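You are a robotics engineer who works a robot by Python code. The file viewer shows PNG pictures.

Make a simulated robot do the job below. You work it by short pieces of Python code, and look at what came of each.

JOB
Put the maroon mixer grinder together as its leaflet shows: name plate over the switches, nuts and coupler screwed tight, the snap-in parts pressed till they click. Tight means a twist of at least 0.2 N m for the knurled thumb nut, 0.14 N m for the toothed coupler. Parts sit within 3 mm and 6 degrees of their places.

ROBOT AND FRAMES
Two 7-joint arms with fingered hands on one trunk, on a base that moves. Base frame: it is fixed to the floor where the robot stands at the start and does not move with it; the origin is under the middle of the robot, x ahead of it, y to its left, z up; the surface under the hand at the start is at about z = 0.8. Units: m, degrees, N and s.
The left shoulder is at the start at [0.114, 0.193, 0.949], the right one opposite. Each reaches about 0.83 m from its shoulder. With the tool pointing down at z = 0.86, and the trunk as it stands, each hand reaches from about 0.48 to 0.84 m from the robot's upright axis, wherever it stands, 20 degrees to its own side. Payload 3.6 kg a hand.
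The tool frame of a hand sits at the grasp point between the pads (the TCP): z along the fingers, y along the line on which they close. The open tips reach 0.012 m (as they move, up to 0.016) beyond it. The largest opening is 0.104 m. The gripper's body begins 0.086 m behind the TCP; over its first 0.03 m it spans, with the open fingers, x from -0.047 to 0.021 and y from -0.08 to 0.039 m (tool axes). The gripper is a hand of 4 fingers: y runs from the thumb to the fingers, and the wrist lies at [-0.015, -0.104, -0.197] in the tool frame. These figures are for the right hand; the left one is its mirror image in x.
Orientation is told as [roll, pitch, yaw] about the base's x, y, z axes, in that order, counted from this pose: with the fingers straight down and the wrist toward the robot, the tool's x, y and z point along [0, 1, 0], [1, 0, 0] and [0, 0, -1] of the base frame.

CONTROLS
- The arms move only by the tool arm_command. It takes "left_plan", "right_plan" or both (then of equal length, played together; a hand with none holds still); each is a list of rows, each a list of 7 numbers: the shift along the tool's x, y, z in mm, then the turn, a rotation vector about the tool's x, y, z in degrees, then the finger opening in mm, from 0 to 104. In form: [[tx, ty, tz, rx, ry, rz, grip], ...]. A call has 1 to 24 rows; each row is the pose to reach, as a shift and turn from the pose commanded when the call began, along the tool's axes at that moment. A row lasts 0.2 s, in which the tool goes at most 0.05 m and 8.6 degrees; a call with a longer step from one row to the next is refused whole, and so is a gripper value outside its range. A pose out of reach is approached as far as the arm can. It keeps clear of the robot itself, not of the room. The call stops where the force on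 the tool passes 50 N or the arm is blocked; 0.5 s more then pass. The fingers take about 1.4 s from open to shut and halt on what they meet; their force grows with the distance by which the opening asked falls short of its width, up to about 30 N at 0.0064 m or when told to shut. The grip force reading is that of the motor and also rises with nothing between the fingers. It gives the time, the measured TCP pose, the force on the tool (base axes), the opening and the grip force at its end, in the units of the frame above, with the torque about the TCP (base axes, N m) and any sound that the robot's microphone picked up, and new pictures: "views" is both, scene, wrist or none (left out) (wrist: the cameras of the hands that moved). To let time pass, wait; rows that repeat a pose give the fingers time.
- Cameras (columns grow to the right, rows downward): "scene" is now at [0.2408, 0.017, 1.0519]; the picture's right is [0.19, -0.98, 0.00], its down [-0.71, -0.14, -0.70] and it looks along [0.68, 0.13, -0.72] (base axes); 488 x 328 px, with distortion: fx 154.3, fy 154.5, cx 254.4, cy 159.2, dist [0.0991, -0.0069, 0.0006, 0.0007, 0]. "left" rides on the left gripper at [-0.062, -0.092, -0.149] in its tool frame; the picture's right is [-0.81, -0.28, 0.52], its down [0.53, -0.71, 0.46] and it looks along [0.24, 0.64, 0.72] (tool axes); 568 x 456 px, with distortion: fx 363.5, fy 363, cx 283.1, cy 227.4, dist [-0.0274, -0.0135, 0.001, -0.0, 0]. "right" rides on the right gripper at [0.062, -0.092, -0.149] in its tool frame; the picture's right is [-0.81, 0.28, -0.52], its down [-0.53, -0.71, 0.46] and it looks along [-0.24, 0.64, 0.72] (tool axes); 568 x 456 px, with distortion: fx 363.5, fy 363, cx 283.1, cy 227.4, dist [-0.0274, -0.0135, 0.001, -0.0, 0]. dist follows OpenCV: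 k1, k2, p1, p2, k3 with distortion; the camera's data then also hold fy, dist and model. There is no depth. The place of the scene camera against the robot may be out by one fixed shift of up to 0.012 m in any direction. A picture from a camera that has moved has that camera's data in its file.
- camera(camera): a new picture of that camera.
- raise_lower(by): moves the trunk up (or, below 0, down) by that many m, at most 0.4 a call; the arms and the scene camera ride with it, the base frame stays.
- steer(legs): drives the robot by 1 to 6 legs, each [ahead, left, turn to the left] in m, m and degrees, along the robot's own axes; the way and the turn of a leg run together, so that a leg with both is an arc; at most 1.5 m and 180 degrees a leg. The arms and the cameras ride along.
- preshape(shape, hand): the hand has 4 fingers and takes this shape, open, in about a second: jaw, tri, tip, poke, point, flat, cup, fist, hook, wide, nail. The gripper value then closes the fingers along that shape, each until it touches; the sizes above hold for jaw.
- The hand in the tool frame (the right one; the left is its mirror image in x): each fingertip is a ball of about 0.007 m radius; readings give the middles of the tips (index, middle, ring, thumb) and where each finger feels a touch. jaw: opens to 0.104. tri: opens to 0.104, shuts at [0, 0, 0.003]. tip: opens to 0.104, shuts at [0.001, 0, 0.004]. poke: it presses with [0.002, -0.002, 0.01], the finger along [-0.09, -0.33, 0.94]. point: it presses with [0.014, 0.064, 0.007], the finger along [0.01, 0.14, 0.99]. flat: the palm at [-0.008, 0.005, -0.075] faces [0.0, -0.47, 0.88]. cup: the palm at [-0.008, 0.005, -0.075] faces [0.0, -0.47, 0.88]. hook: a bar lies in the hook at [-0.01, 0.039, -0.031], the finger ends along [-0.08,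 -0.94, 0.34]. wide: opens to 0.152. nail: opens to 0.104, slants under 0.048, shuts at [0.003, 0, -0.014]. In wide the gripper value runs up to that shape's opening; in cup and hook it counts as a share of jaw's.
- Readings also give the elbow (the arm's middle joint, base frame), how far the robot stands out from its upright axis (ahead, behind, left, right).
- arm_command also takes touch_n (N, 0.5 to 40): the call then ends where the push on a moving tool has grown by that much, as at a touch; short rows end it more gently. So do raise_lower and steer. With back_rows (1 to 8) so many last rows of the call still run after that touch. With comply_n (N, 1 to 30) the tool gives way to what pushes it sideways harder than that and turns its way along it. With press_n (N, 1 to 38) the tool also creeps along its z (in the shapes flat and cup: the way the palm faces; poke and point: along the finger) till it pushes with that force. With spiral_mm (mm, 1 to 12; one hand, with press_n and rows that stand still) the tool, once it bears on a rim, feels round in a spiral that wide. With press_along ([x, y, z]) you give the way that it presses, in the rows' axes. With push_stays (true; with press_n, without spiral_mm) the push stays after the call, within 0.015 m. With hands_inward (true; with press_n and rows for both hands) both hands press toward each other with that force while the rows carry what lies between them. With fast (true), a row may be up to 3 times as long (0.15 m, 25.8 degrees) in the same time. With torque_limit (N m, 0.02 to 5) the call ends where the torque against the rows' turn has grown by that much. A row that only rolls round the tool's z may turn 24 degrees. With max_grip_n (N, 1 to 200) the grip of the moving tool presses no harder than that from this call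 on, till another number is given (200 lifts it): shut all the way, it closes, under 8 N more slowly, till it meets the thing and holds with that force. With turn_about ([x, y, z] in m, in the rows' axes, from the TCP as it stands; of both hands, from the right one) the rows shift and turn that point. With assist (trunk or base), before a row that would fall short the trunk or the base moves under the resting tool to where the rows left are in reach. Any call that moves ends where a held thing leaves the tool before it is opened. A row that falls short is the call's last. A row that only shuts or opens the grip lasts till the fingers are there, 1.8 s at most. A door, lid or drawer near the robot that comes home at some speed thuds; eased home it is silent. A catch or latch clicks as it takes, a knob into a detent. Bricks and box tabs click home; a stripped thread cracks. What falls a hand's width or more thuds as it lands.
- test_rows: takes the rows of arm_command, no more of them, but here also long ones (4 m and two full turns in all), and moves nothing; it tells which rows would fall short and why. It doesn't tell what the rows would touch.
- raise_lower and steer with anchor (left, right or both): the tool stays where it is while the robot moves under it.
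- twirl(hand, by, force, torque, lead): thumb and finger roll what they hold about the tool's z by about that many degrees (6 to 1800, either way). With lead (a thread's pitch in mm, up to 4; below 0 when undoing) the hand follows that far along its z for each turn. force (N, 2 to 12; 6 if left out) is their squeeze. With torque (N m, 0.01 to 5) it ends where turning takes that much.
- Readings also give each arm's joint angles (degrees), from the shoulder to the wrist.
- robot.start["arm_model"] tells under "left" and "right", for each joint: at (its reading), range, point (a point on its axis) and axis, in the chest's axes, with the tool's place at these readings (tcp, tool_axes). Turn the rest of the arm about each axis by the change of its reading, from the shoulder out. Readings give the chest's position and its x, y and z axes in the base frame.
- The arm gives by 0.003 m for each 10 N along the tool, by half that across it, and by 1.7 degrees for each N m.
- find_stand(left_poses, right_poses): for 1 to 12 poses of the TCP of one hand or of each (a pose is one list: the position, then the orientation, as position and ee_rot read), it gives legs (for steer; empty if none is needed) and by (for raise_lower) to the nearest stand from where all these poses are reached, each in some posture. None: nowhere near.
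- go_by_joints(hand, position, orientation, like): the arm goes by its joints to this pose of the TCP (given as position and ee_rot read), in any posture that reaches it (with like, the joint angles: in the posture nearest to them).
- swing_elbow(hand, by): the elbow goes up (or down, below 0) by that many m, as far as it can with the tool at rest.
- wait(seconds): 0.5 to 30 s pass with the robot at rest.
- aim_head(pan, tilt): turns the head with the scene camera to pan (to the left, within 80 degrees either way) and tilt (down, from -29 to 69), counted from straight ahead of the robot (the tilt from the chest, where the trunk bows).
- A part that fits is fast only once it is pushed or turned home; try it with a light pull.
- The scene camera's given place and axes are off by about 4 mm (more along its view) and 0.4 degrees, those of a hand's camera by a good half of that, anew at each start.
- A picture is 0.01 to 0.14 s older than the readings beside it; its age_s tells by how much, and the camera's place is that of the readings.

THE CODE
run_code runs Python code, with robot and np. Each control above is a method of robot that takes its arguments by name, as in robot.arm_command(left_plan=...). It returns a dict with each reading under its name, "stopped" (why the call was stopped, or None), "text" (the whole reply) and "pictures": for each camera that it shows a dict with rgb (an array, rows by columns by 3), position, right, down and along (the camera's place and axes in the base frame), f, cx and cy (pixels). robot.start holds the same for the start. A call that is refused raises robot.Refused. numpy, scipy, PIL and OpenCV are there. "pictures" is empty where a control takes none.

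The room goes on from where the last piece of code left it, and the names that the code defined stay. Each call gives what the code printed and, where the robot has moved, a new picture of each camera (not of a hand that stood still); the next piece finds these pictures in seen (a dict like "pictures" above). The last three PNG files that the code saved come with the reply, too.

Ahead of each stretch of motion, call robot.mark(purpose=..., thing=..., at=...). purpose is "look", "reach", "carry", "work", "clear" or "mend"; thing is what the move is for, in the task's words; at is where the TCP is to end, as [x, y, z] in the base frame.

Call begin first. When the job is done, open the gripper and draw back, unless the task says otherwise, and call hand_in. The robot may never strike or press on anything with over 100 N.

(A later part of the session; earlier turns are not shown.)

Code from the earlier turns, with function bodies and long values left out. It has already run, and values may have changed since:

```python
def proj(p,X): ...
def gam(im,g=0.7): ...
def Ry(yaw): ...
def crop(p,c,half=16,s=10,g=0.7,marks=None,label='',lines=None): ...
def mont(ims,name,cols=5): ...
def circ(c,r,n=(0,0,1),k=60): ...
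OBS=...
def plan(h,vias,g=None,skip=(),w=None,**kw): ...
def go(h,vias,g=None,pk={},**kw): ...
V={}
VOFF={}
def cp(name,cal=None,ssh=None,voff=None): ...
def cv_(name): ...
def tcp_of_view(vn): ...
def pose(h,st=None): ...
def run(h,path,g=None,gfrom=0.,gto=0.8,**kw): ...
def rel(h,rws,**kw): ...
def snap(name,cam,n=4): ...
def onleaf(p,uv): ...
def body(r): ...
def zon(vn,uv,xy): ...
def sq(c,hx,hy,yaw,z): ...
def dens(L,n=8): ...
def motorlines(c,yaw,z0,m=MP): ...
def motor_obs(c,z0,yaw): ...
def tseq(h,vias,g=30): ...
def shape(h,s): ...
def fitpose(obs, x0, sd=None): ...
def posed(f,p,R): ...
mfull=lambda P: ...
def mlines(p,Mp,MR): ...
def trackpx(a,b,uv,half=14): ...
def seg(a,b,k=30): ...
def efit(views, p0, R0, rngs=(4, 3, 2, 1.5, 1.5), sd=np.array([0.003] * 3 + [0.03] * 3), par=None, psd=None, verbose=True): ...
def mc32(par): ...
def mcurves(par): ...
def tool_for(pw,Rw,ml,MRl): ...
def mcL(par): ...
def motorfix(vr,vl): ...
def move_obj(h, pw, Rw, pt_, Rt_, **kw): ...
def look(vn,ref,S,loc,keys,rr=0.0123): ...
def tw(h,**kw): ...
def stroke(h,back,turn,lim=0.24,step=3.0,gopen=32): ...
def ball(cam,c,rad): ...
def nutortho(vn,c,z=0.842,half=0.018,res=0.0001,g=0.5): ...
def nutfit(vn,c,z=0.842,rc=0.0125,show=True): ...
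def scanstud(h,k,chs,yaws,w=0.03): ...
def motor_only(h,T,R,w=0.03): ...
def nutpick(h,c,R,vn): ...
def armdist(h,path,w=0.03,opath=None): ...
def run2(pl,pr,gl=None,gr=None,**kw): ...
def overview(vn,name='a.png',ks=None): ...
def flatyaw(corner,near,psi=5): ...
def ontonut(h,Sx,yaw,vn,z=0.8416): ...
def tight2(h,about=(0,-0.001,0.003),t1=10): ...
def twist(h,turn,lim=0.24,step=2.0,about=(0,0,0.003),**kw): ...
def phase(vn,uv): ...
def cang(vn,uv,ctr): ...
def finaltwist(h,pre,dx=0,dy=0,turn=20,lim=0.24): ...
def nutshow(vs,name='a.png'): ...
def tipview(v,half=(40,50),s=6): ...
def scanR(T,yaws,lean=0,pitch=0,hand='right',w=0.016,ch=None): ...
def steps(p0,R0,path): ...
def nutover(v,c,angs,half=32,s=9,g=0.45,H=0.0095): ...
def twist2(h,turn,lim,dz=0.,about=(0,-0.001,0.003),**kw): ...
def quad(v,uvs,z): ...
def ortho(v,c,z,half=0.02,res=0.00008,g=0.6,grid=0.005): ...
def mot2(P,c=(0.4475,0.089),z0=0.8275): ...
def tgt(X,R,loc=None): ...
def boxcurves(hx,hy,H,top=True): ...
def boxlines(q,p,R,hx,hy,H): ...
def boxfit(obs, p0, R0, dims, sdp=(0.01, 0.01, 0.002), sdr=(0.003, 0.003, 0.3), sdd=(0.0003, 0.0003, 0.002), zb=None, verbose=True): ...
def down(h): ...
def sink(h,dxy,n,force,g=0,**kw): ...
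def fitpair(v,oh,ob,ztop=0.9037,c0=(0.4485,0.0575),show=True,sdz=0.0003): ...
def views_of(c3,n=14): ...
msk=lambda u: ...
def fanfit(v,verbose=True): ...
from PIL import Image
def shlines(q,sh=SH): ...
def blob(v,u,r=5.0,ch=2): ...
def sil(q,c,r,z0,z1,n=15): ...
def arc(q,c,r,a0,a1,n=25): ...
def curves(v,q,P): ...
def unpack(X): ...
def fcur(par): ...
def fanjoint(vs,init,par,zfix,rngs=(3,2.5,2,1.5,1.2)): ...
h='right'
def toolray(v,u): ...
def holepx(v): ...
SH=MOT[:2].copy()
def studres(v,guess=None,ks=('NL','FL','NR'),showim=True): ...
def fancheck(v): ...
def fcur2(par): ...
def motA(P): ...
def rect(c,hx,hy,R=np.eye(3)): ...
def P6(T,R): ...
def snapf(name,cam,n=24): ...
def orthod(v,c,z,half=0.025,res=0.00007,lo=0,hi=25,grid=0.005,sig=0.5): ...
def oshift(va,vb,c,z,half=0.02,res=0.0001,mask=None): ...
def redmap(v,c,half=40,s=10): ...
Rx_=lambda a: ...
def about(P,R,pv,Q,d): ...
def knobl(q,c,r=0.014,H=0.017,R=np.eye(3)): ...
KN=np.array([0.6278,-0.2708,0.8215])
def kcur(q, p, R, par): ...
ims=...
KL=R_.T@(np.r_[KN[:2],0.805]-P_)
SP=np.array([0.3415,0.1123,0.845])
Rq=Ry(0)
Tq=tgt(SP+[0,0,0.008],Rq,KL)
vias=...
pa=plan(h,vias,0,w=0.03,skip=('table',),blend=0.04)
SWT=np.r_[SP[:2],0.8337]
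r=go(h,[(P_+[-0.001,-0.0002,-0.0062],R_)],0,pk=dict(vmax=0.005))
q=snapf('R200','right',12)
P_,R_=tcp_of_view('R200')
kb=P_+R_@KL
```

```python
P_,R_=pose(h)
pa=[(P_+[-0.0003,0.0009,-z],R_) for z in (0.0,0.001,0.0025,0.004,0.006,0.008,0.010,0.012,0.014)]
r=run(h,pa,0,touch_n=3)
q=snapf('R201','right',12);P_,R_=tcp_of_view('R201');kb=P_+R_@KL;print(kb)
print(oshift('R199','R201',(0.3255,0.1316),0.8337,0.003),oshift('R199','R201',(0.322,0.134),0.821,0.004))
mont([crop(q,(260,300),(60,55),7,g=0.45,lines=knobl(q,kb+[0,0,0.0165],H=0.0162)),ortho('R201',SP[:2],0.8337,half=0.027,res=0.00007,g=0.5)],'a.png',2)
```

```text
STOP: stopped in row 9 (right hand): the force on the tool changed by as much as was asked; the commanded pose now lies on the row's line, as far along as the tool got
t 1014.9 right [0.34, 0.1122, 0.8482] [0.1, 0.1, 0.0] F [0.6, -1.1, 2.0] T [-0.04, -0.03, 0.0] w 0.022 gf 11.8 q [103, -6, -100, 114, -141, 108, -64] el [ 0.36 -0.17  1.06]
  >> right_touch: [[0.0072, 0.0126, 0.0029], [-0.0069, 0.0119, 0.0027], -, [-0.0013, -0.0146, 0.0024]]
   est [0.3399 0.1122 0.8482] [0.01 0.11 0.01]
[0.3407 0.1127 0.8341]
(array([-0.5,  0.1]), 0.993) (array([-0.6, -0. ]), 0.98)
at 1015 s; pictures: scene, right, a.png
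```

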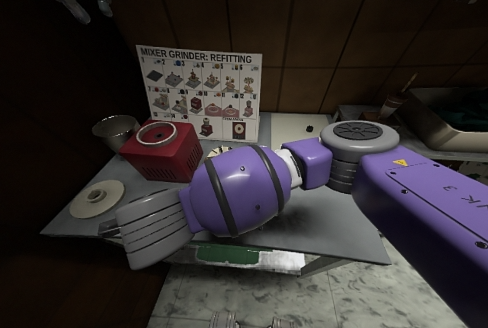

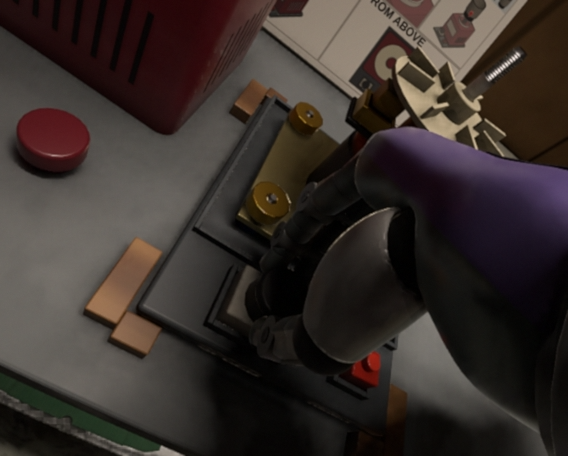

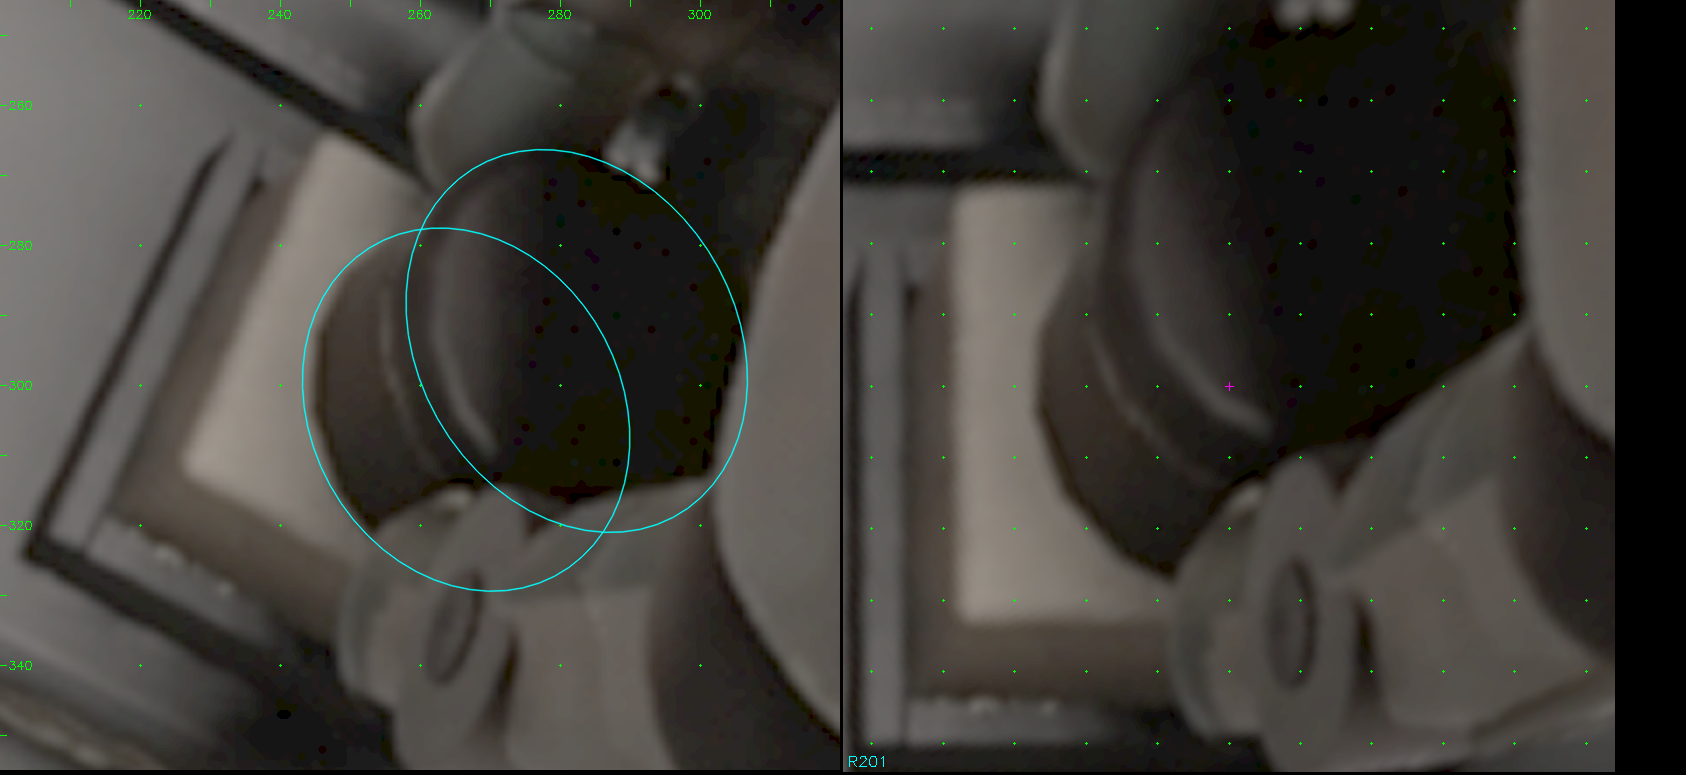

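```python
robot.mark(purpose='work',thing='black knob',at=[0.340,0.1122,0.847])
r=sink(h,(0,0),8,15,max_grip_n=24)
q=snapf('R202','right',8);P_,R_=tcp_of_view('R202');kb=P_+R_@KL;print(kb)
mont([ortho('R201',SP[:2],0.8337,half=0.027,res=0.00007,g=0.5),ortho('R202',SP[:2],0.8337,half=0.027,res=0.00007,g=0.5)],'a.png',2)
```

```text
t 1016.6 right [0.3404, 0.1126, 0.8439] [0.2, -0.2, 0.0] F [0.0, -3.0, 13.7] T [-0.02, -0.02, 0.0] w 0.0195 gf 23.9 q [103, -6, -100, 114, -141, 108, -64] el [ 0.36 -0.16  1.06]
  >> right_touch: [[0.0076, 0.0116, 0.0039], [-0.0091, 0.0125, 0.0026], -, [-0.0016, -0.0148, 0.0023]]
  >> heard: snap
   est [0.3404 0.1126 0.8439] [ 0.2 -0.2  0. ]
[0.0102, 0.0136, 0.0023] [0.0006, -0.0195, 0.0022]
[0.3416 0.1133 0.8304]
at 1017 s; pictures: scene, a.png
```

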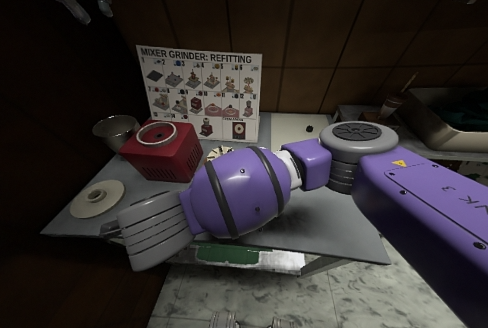

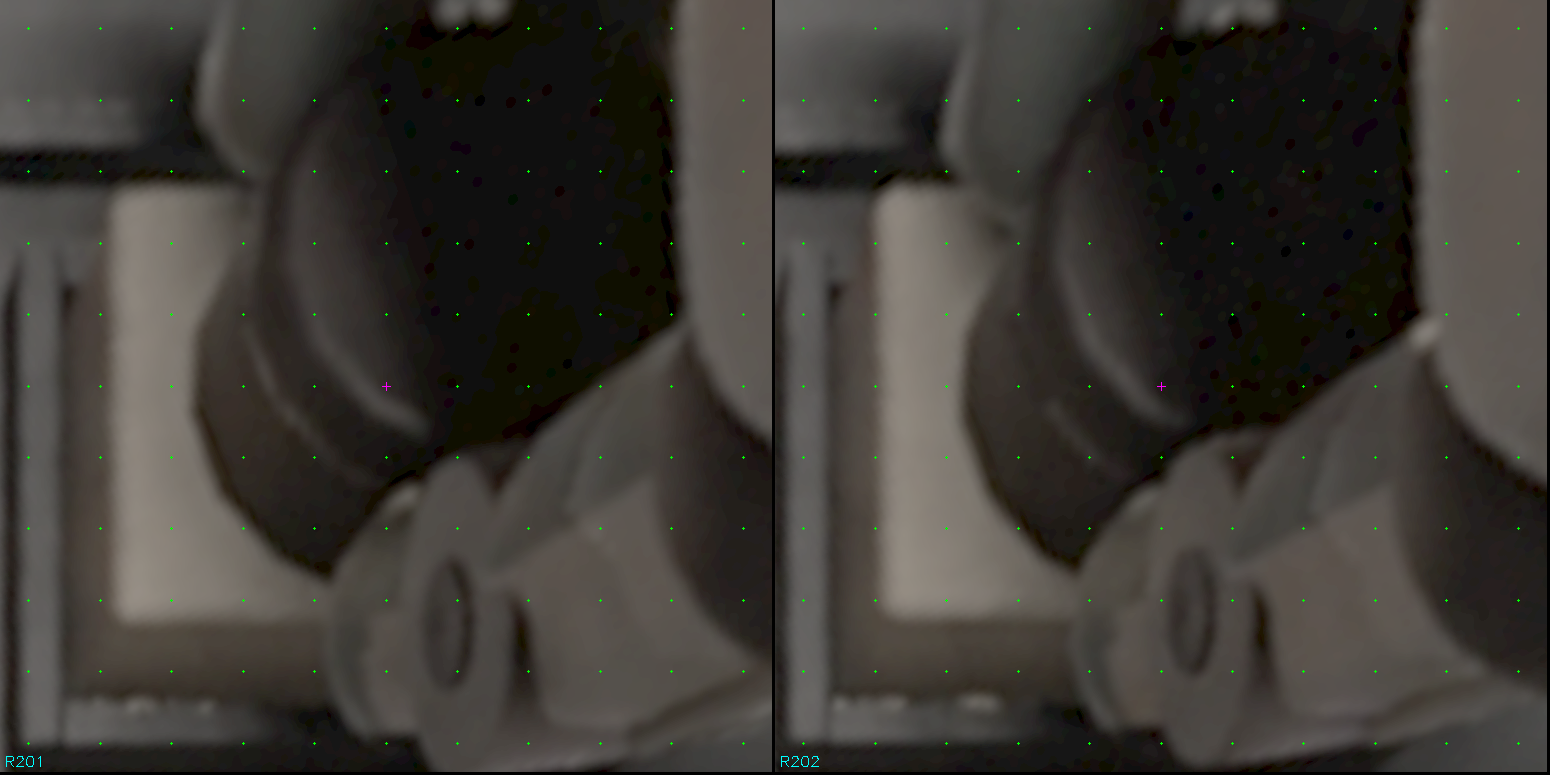

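```python
ims=[]
for v in ('R192','R183'):
    U=studres(v,ks=('NL','FL'));q=cv_(v)
    L=[proj(q,arc(q,(SH[0],SH[1],0.9239),0.0403,90,270,40)),proj(q,circ(np.r_[SH,0.9239],0.0114)),proj(q,circ(np.r_[SH,0.9702],0.003)),proj(q,circ(np.r_[SH,0.9389],0.010))]
    c=proj(q,np.r_[SH,0.93]);ims.append(crop(q,np.maximum(c,(0,60)),(70,70),7,g=0.5,lines=L,label=v))
mont(ims,'a.png',2)
```

```text
R192 off [12.31  0.1  -9.72] [-0.    0.6   0.28] res [ 3.1 -1.2 -4.6  1.4]
R183 off [-0.08 -0.93  1.74] [-0.02 -0.01  0.16] res [ 1.   0.6 -1.1 -0.8]
at 1017 s; pictures: a.png
```

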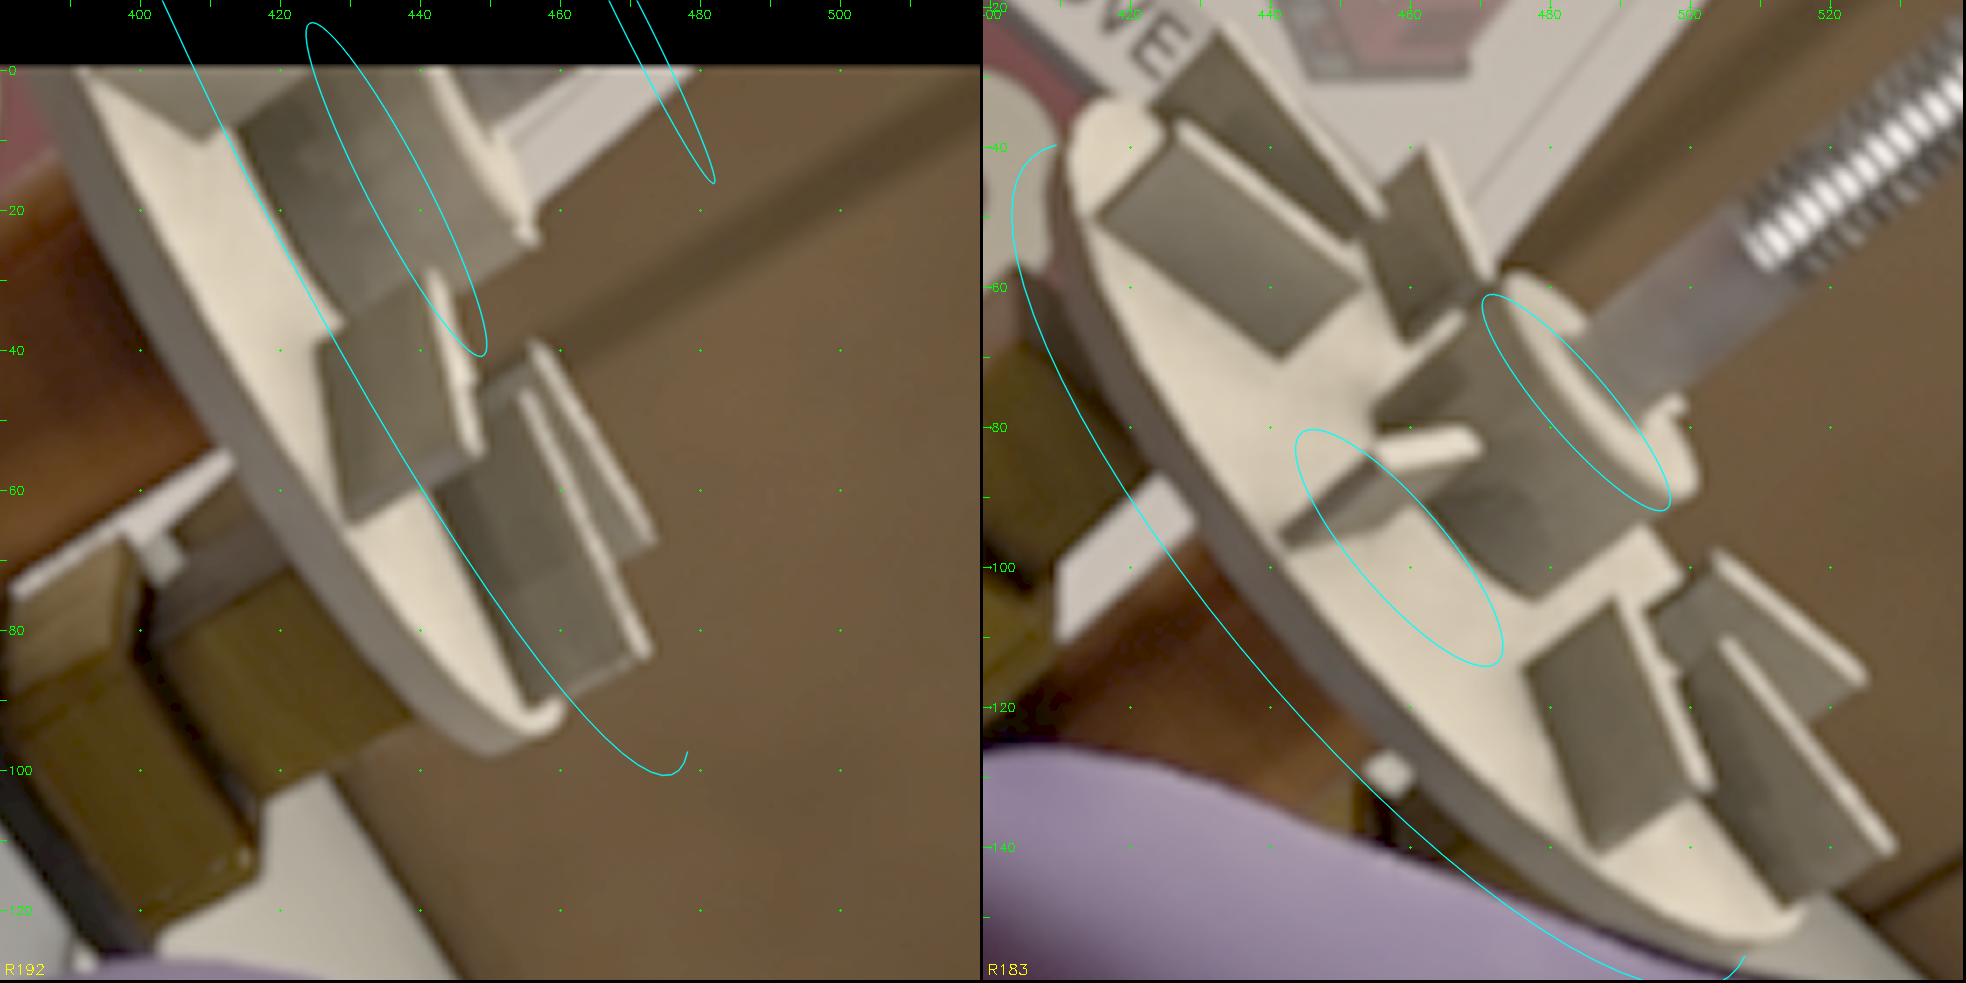

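```python
for v in ('R192','R183'): VOFF.pop(v,None)
ims=[]
for v in ('R180','R183','R201'):
    q=cp(v)
    def cs(P): return [arc(q,(P[0],P[1],P[2]),P[3],100,250,30)]
    L=[proj(q,arc(q,(SH[0],SH[1],0.9239),0.0403,90,270,40)),proj(q,circ(np.r_[SH,0.9702],0.003)),proj(q,circ(np.r_[SH,0.9389],0.010))]
    c=proj(q,np.r_[SH,0.94]);ims.append(crop(q,c,(85,70),5,g=0.5,lines=L,label=v))
mont(ims,'a.png',2)
print([x for x in views_of(np.r_[SH,0.965],200) if x[1][0]=='R' and int(x[1][1:])<165 and int(x[1][1:])>48 and cp(x[1])['position'][2]<1.03][:30])
```

```text
[(0.055, 'R112', [314.0, 71.0]), (0.071, 'R53', [295.0, 55.0]), (0.079, 'R54', [261.0, 89.0]), (0.094, 'R108', [248.0, 32.0]), (0.104, 'R107', [240.0, 72.0]), (0.114, 'R49', [286.0, 40.0]), (0.175, 'R154', [399.0, 320.0])]
at 1017 s; pictures: a.png
```

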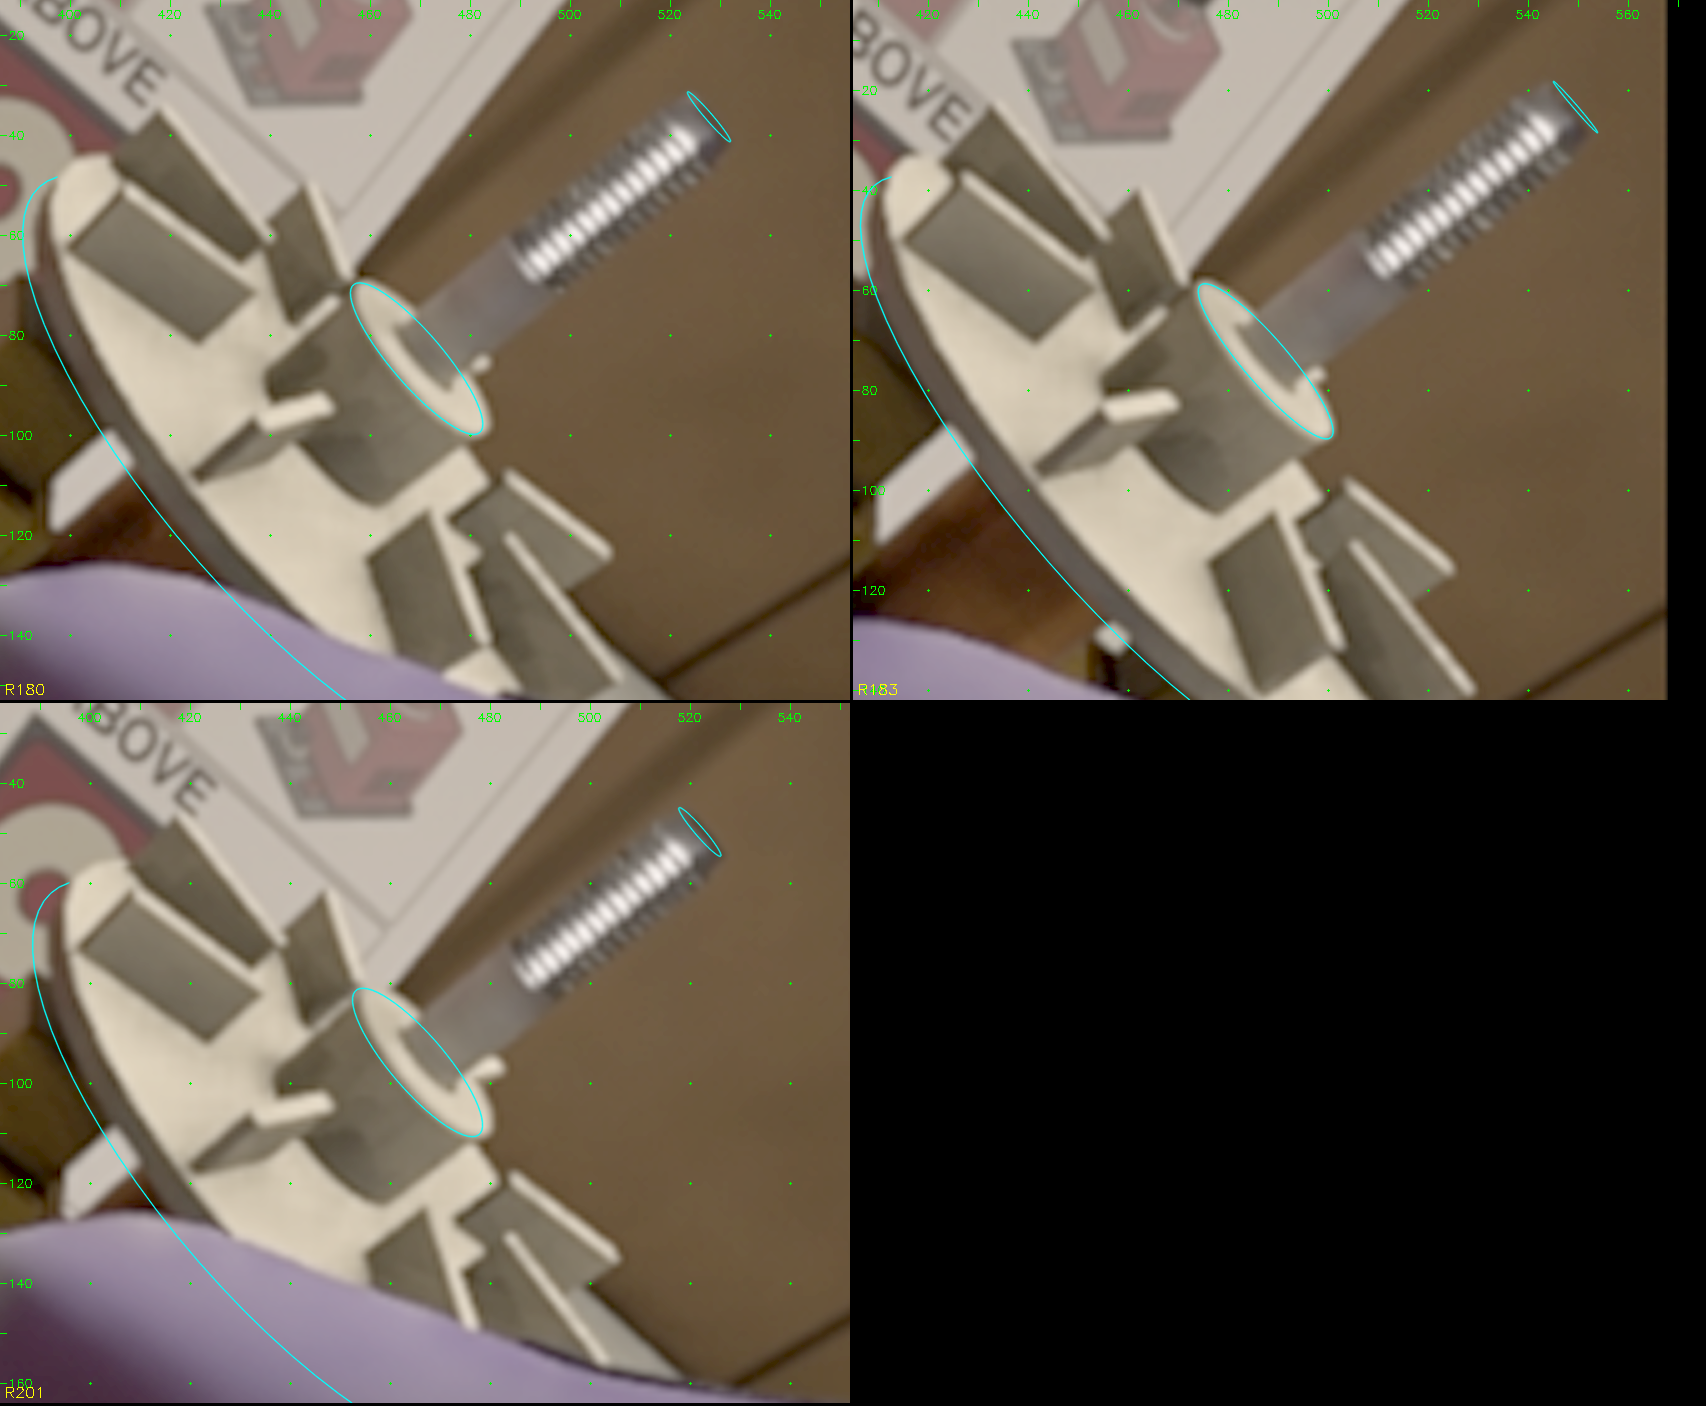

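```python
print(views_of(np.array([0.503,0.288,0.94]),60))
Image.fromarray(gam(V['L43']['rgb'][250:456,200:568],0.55)).resize((368*4,206*4),Image.LANCZOS).save('a.png')
Image.fromarray(gam(V['S22']['rgb'][100:290,20:280],0.55)).resize((260*5,190*5),Image.LANCZOS).save('b.png')
q=cp('L42');mont([crop(q,(370,270),(50,50),9,g=0.7),crop(q,(420,308),(50,50),9,g=0.7),crop(q,(520,195),(45,50),9,g=0.7),crop(q,(420,255),(50,50),9,g=0.7)],'c.png',2)
```

```text
[(0.275, 'L29', [127.0, 33.0]), (0.279, 'L30', [137.0, 56.0]), (0.281, 'R136', [441.0, 31.0]), (0.286, 'R135', [454.0, 18.0]), (0.287, 'R131', [460.0, 26.0]), (0.288, 'R117', [452.0, 19.0]), (0.288, 'R118', [451.0, 23.0]), (0.288, 'R128', [459.0, 28.0]), (0.289, 'L0', [271.0, 351.0]), (0.289, 'L28', [113.0, 28.0]), (0.29, 'R137', [422.0, 57.0]), (0.294, 'R127', [473.0, 54.0]), (0.294, 'R130', [480.0, 57.0]), (0.296, 'L21', [100.0, 42.0]), (0.296, 'L39', [101.0, 45.0]), (0.297, 'R116', [474.0, 54.0]), (0.299, 'L36', [87.0, 53.0]), (0.3, 'L24', [73.0, 69.0]), (0.3, 'R129', [494.0, 85.0]), (0.3, 'R134', [490.0, 88.0]), (0.301, 'R126', [493.0, 87.0]), (0.302, 'L25', [51.0, 94.0]), (0.302, 'L37', [53.0, 90.0]), (0.31, 'R115', [520.0, 134.0]), (0.31, 'R121', [529.0, 153.0]), (0.31, 'R122', [530.0, 151.0]), (0.311, 'R120', [547.0, 187.0]), (0.311, 'R123', [550.0, 196.0]), (0.312, 'R124', [535.0, 148.0]), (0.312, 'R125', [537.0, 150.0]), (0.314, 'R119', [545.0, 185.0]), (0.317, 'R114', [480.0, 153.0]), (0.376, 'L1', [326.0, 373.0]), (0.376, 'L2', [327.0, 373.0]), (0.376, 'L3', [327.0, 373.0]), (0.386, 'L10', [302.0, 387.0]), (0.386, 'L11', [302.0, 387.0]), (0.386, 'L12', [302.0, 387.0]), (0.386, 'L4', [301.0, 387.0]), (0.386, 'L5', [302.0, 387.0]), (0.386, 'L6', [302.0, 388.0]), (0.386, 'L7', [302.0, 387.0]), (0.386, 'L8', [302.0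, 387.0]), (0.386, 'L9', [302.0, 387.0]), (0.421, 'L40', [385.0, 406.0]), (0.421, 'L41', [385.0, 406.0]), (0.425, 'L43', [379.0, 390.0]), (0.438, 'L13', [350.0, 420.0])]
at 1017 s; pictures: a.png, b.png, c.png
```

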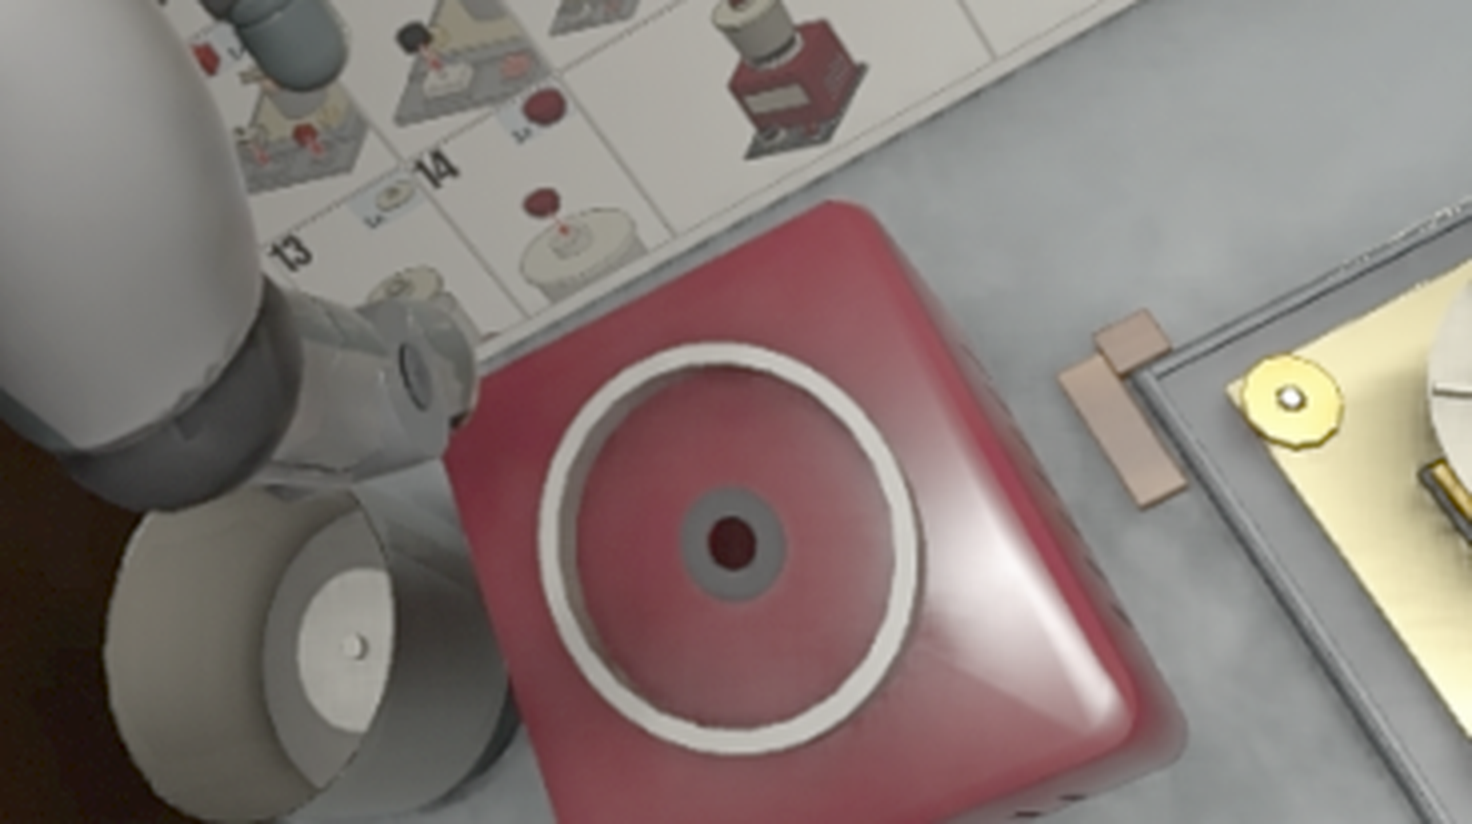

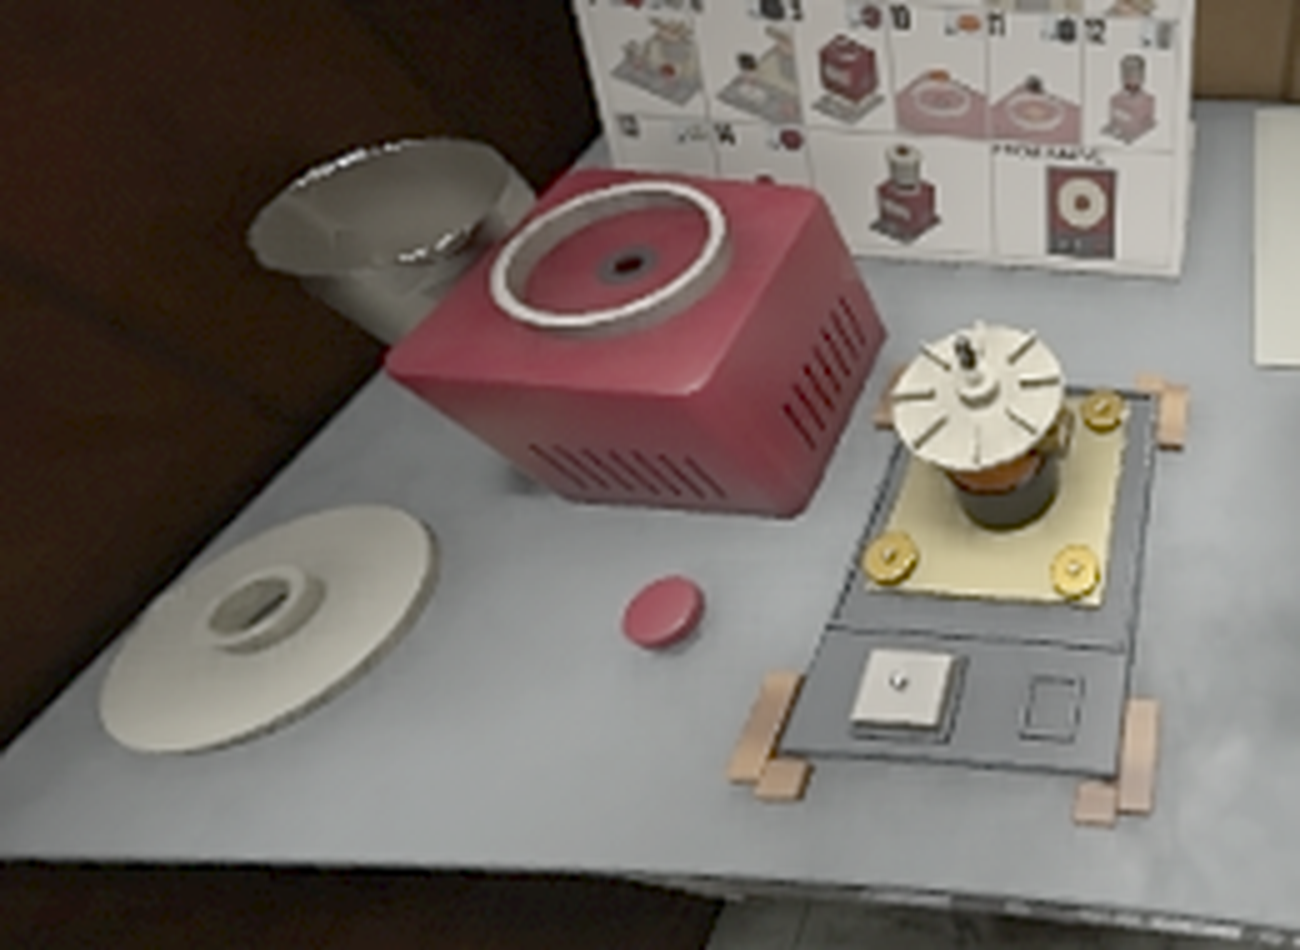

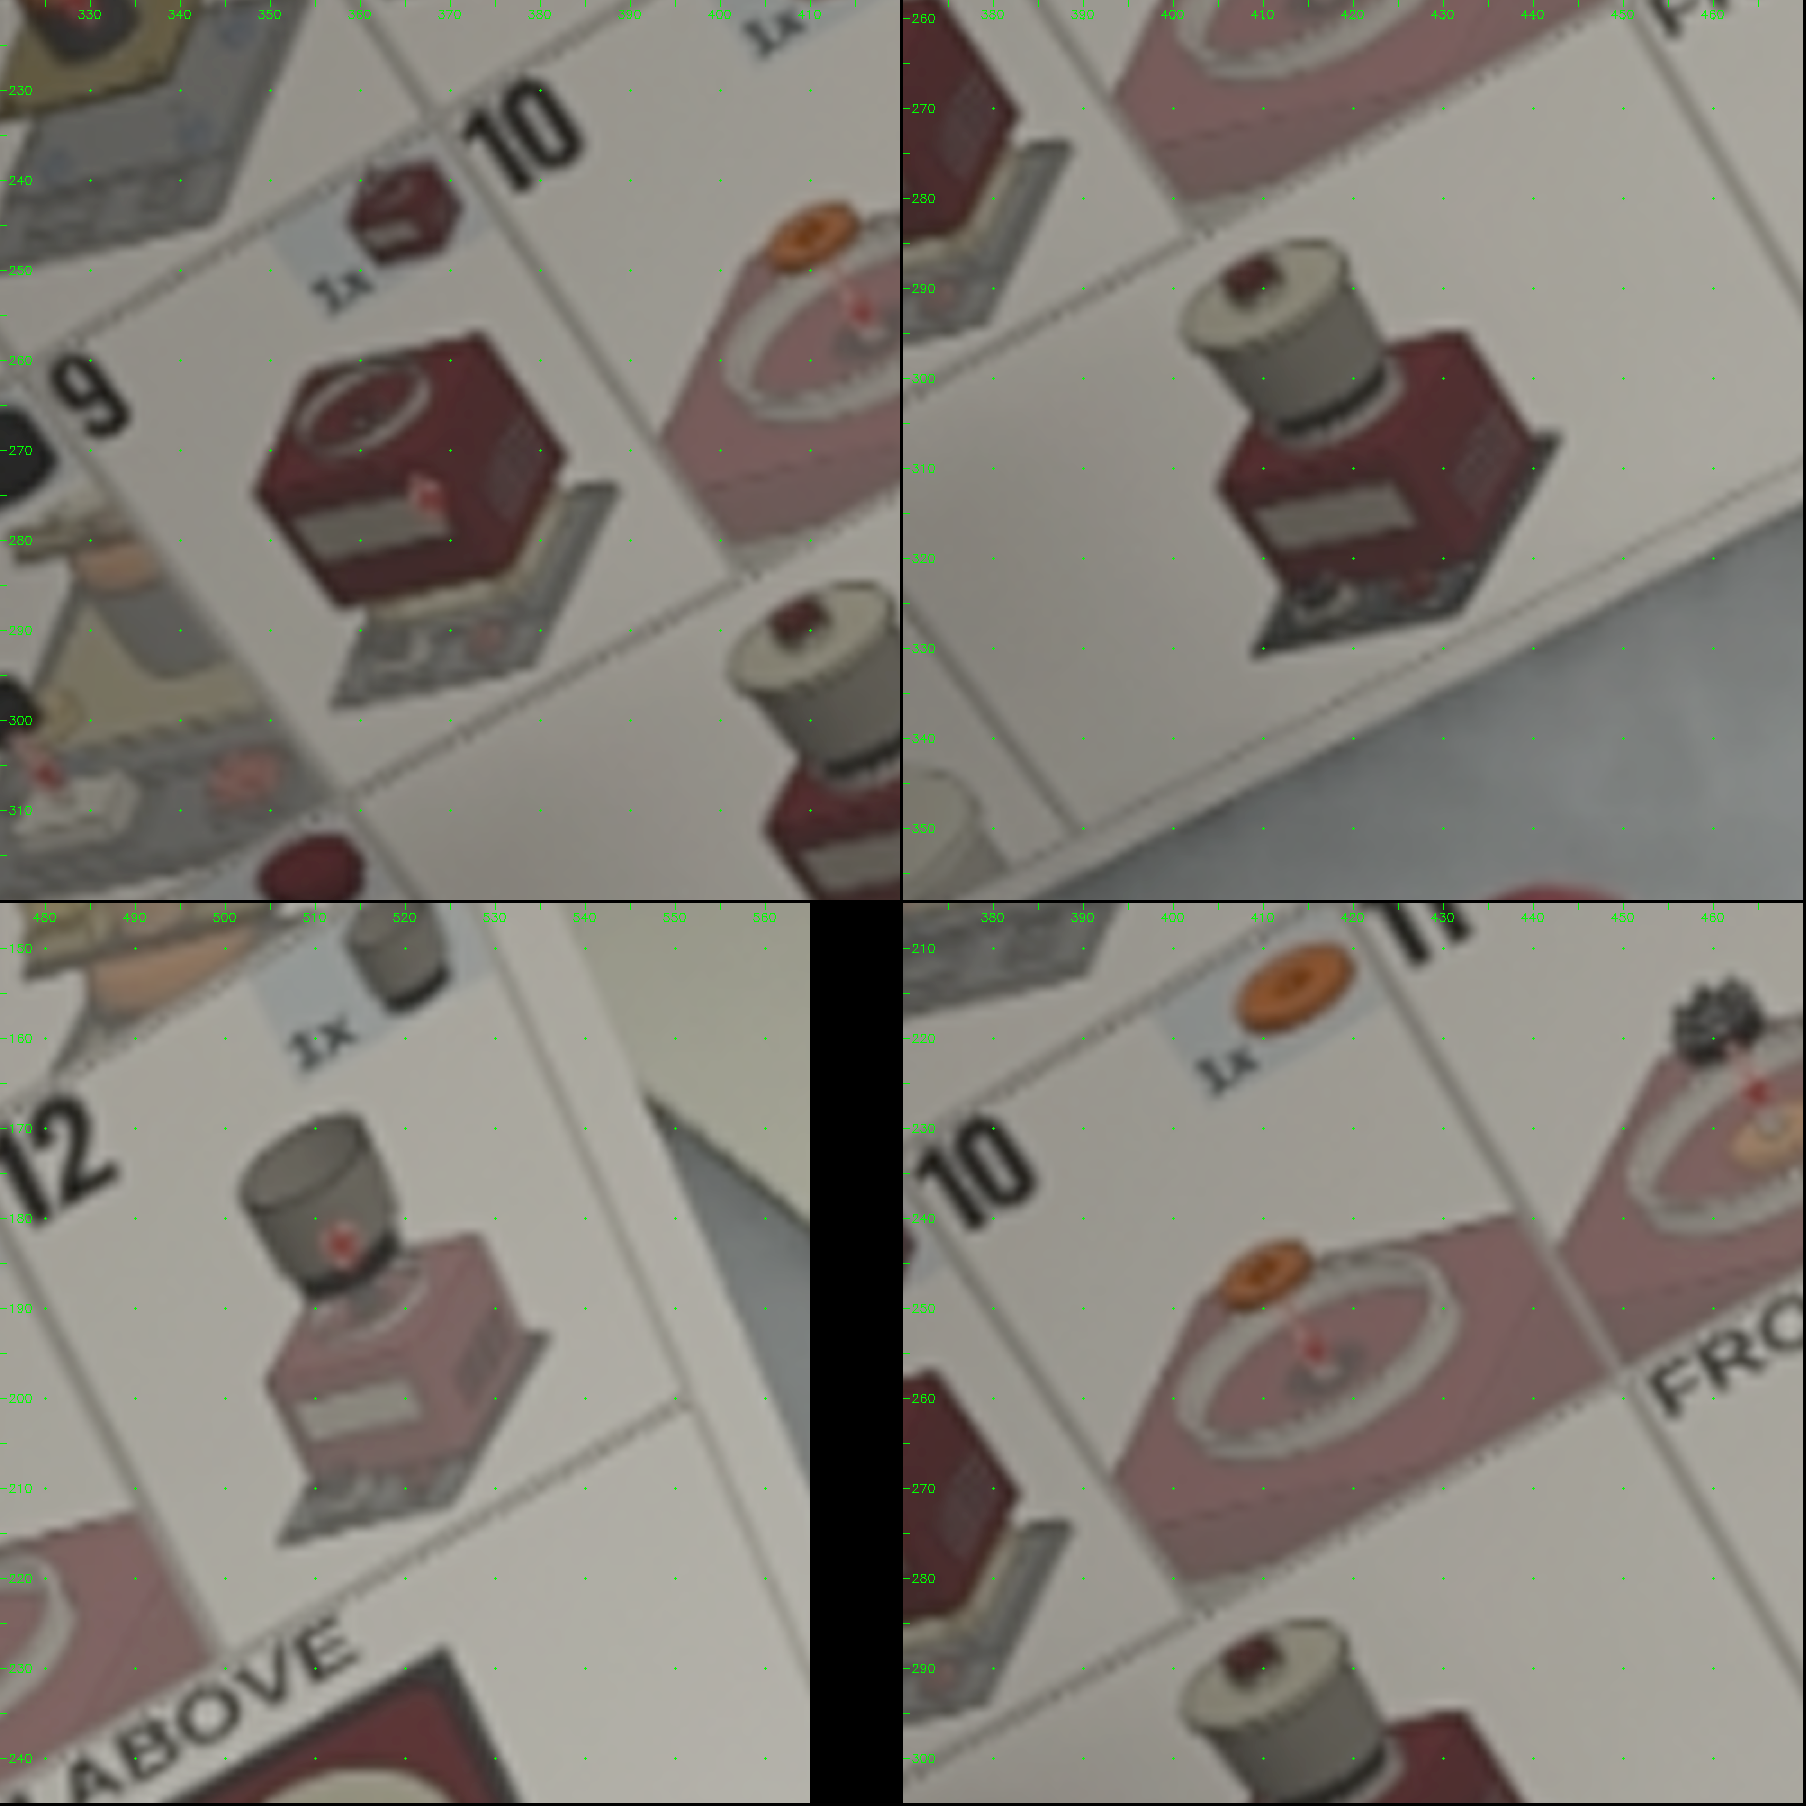

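```python
HC=np.array([0.503,0.288])
mont([ortho(v,HC,0.935,half=0.1,res=0.0003,g=0.55,grid=0.02) for v in ('L0','L10','L43','L41','R170','R171')],'a.png',3)
mont([ortho(v,HC,0.802,half=0.1,res=0.0003,g=0.45,grid=0.02) for v in ('R199','R179','R171','R162','L43','R137')],'b.png',3)
```

```text
at 1017 s; pictures: none, as the robot has not moved
```

View a.png

```text
The path a.png is not an absolute path, it should start with `/`. Maybe you meant /a.png?
```

```python
import os;print(os.getcwd(),os.listdir('.'))
mont([ortho(v,HC,0.935,half=0.1,res=0.00035,g=0.55,grid=0.02) for v in ('L0','L10','L43','L41','R170','R171')],'h1.png',3)
mont([ortho(v,HC,0.802,half=0.1,res=0.00035,g=0.45,grid=0.02) for v in ('R199','R179','R171','R162','L43','R137')],'h2.png',3)
```

```text
/workdir/runs/start0 ['l1.png', 'o3.png', 's3.png', 'a1.png', 'now.json', '.link', 's0.png', 'r1.png', 'a2.png', '.new', 'a.png', '.mark', 'c.png', '.shown', 's2.png', 's1.png', 'o1.png', 'l0.png', 's0c.png', 'r41.png', 'printed.txt', 's15.png', 'o2.png', 'pics', 'r0.png', 'l7.png', 'b.png']
at 1017 s; pictures: h1.png, h2.png
```

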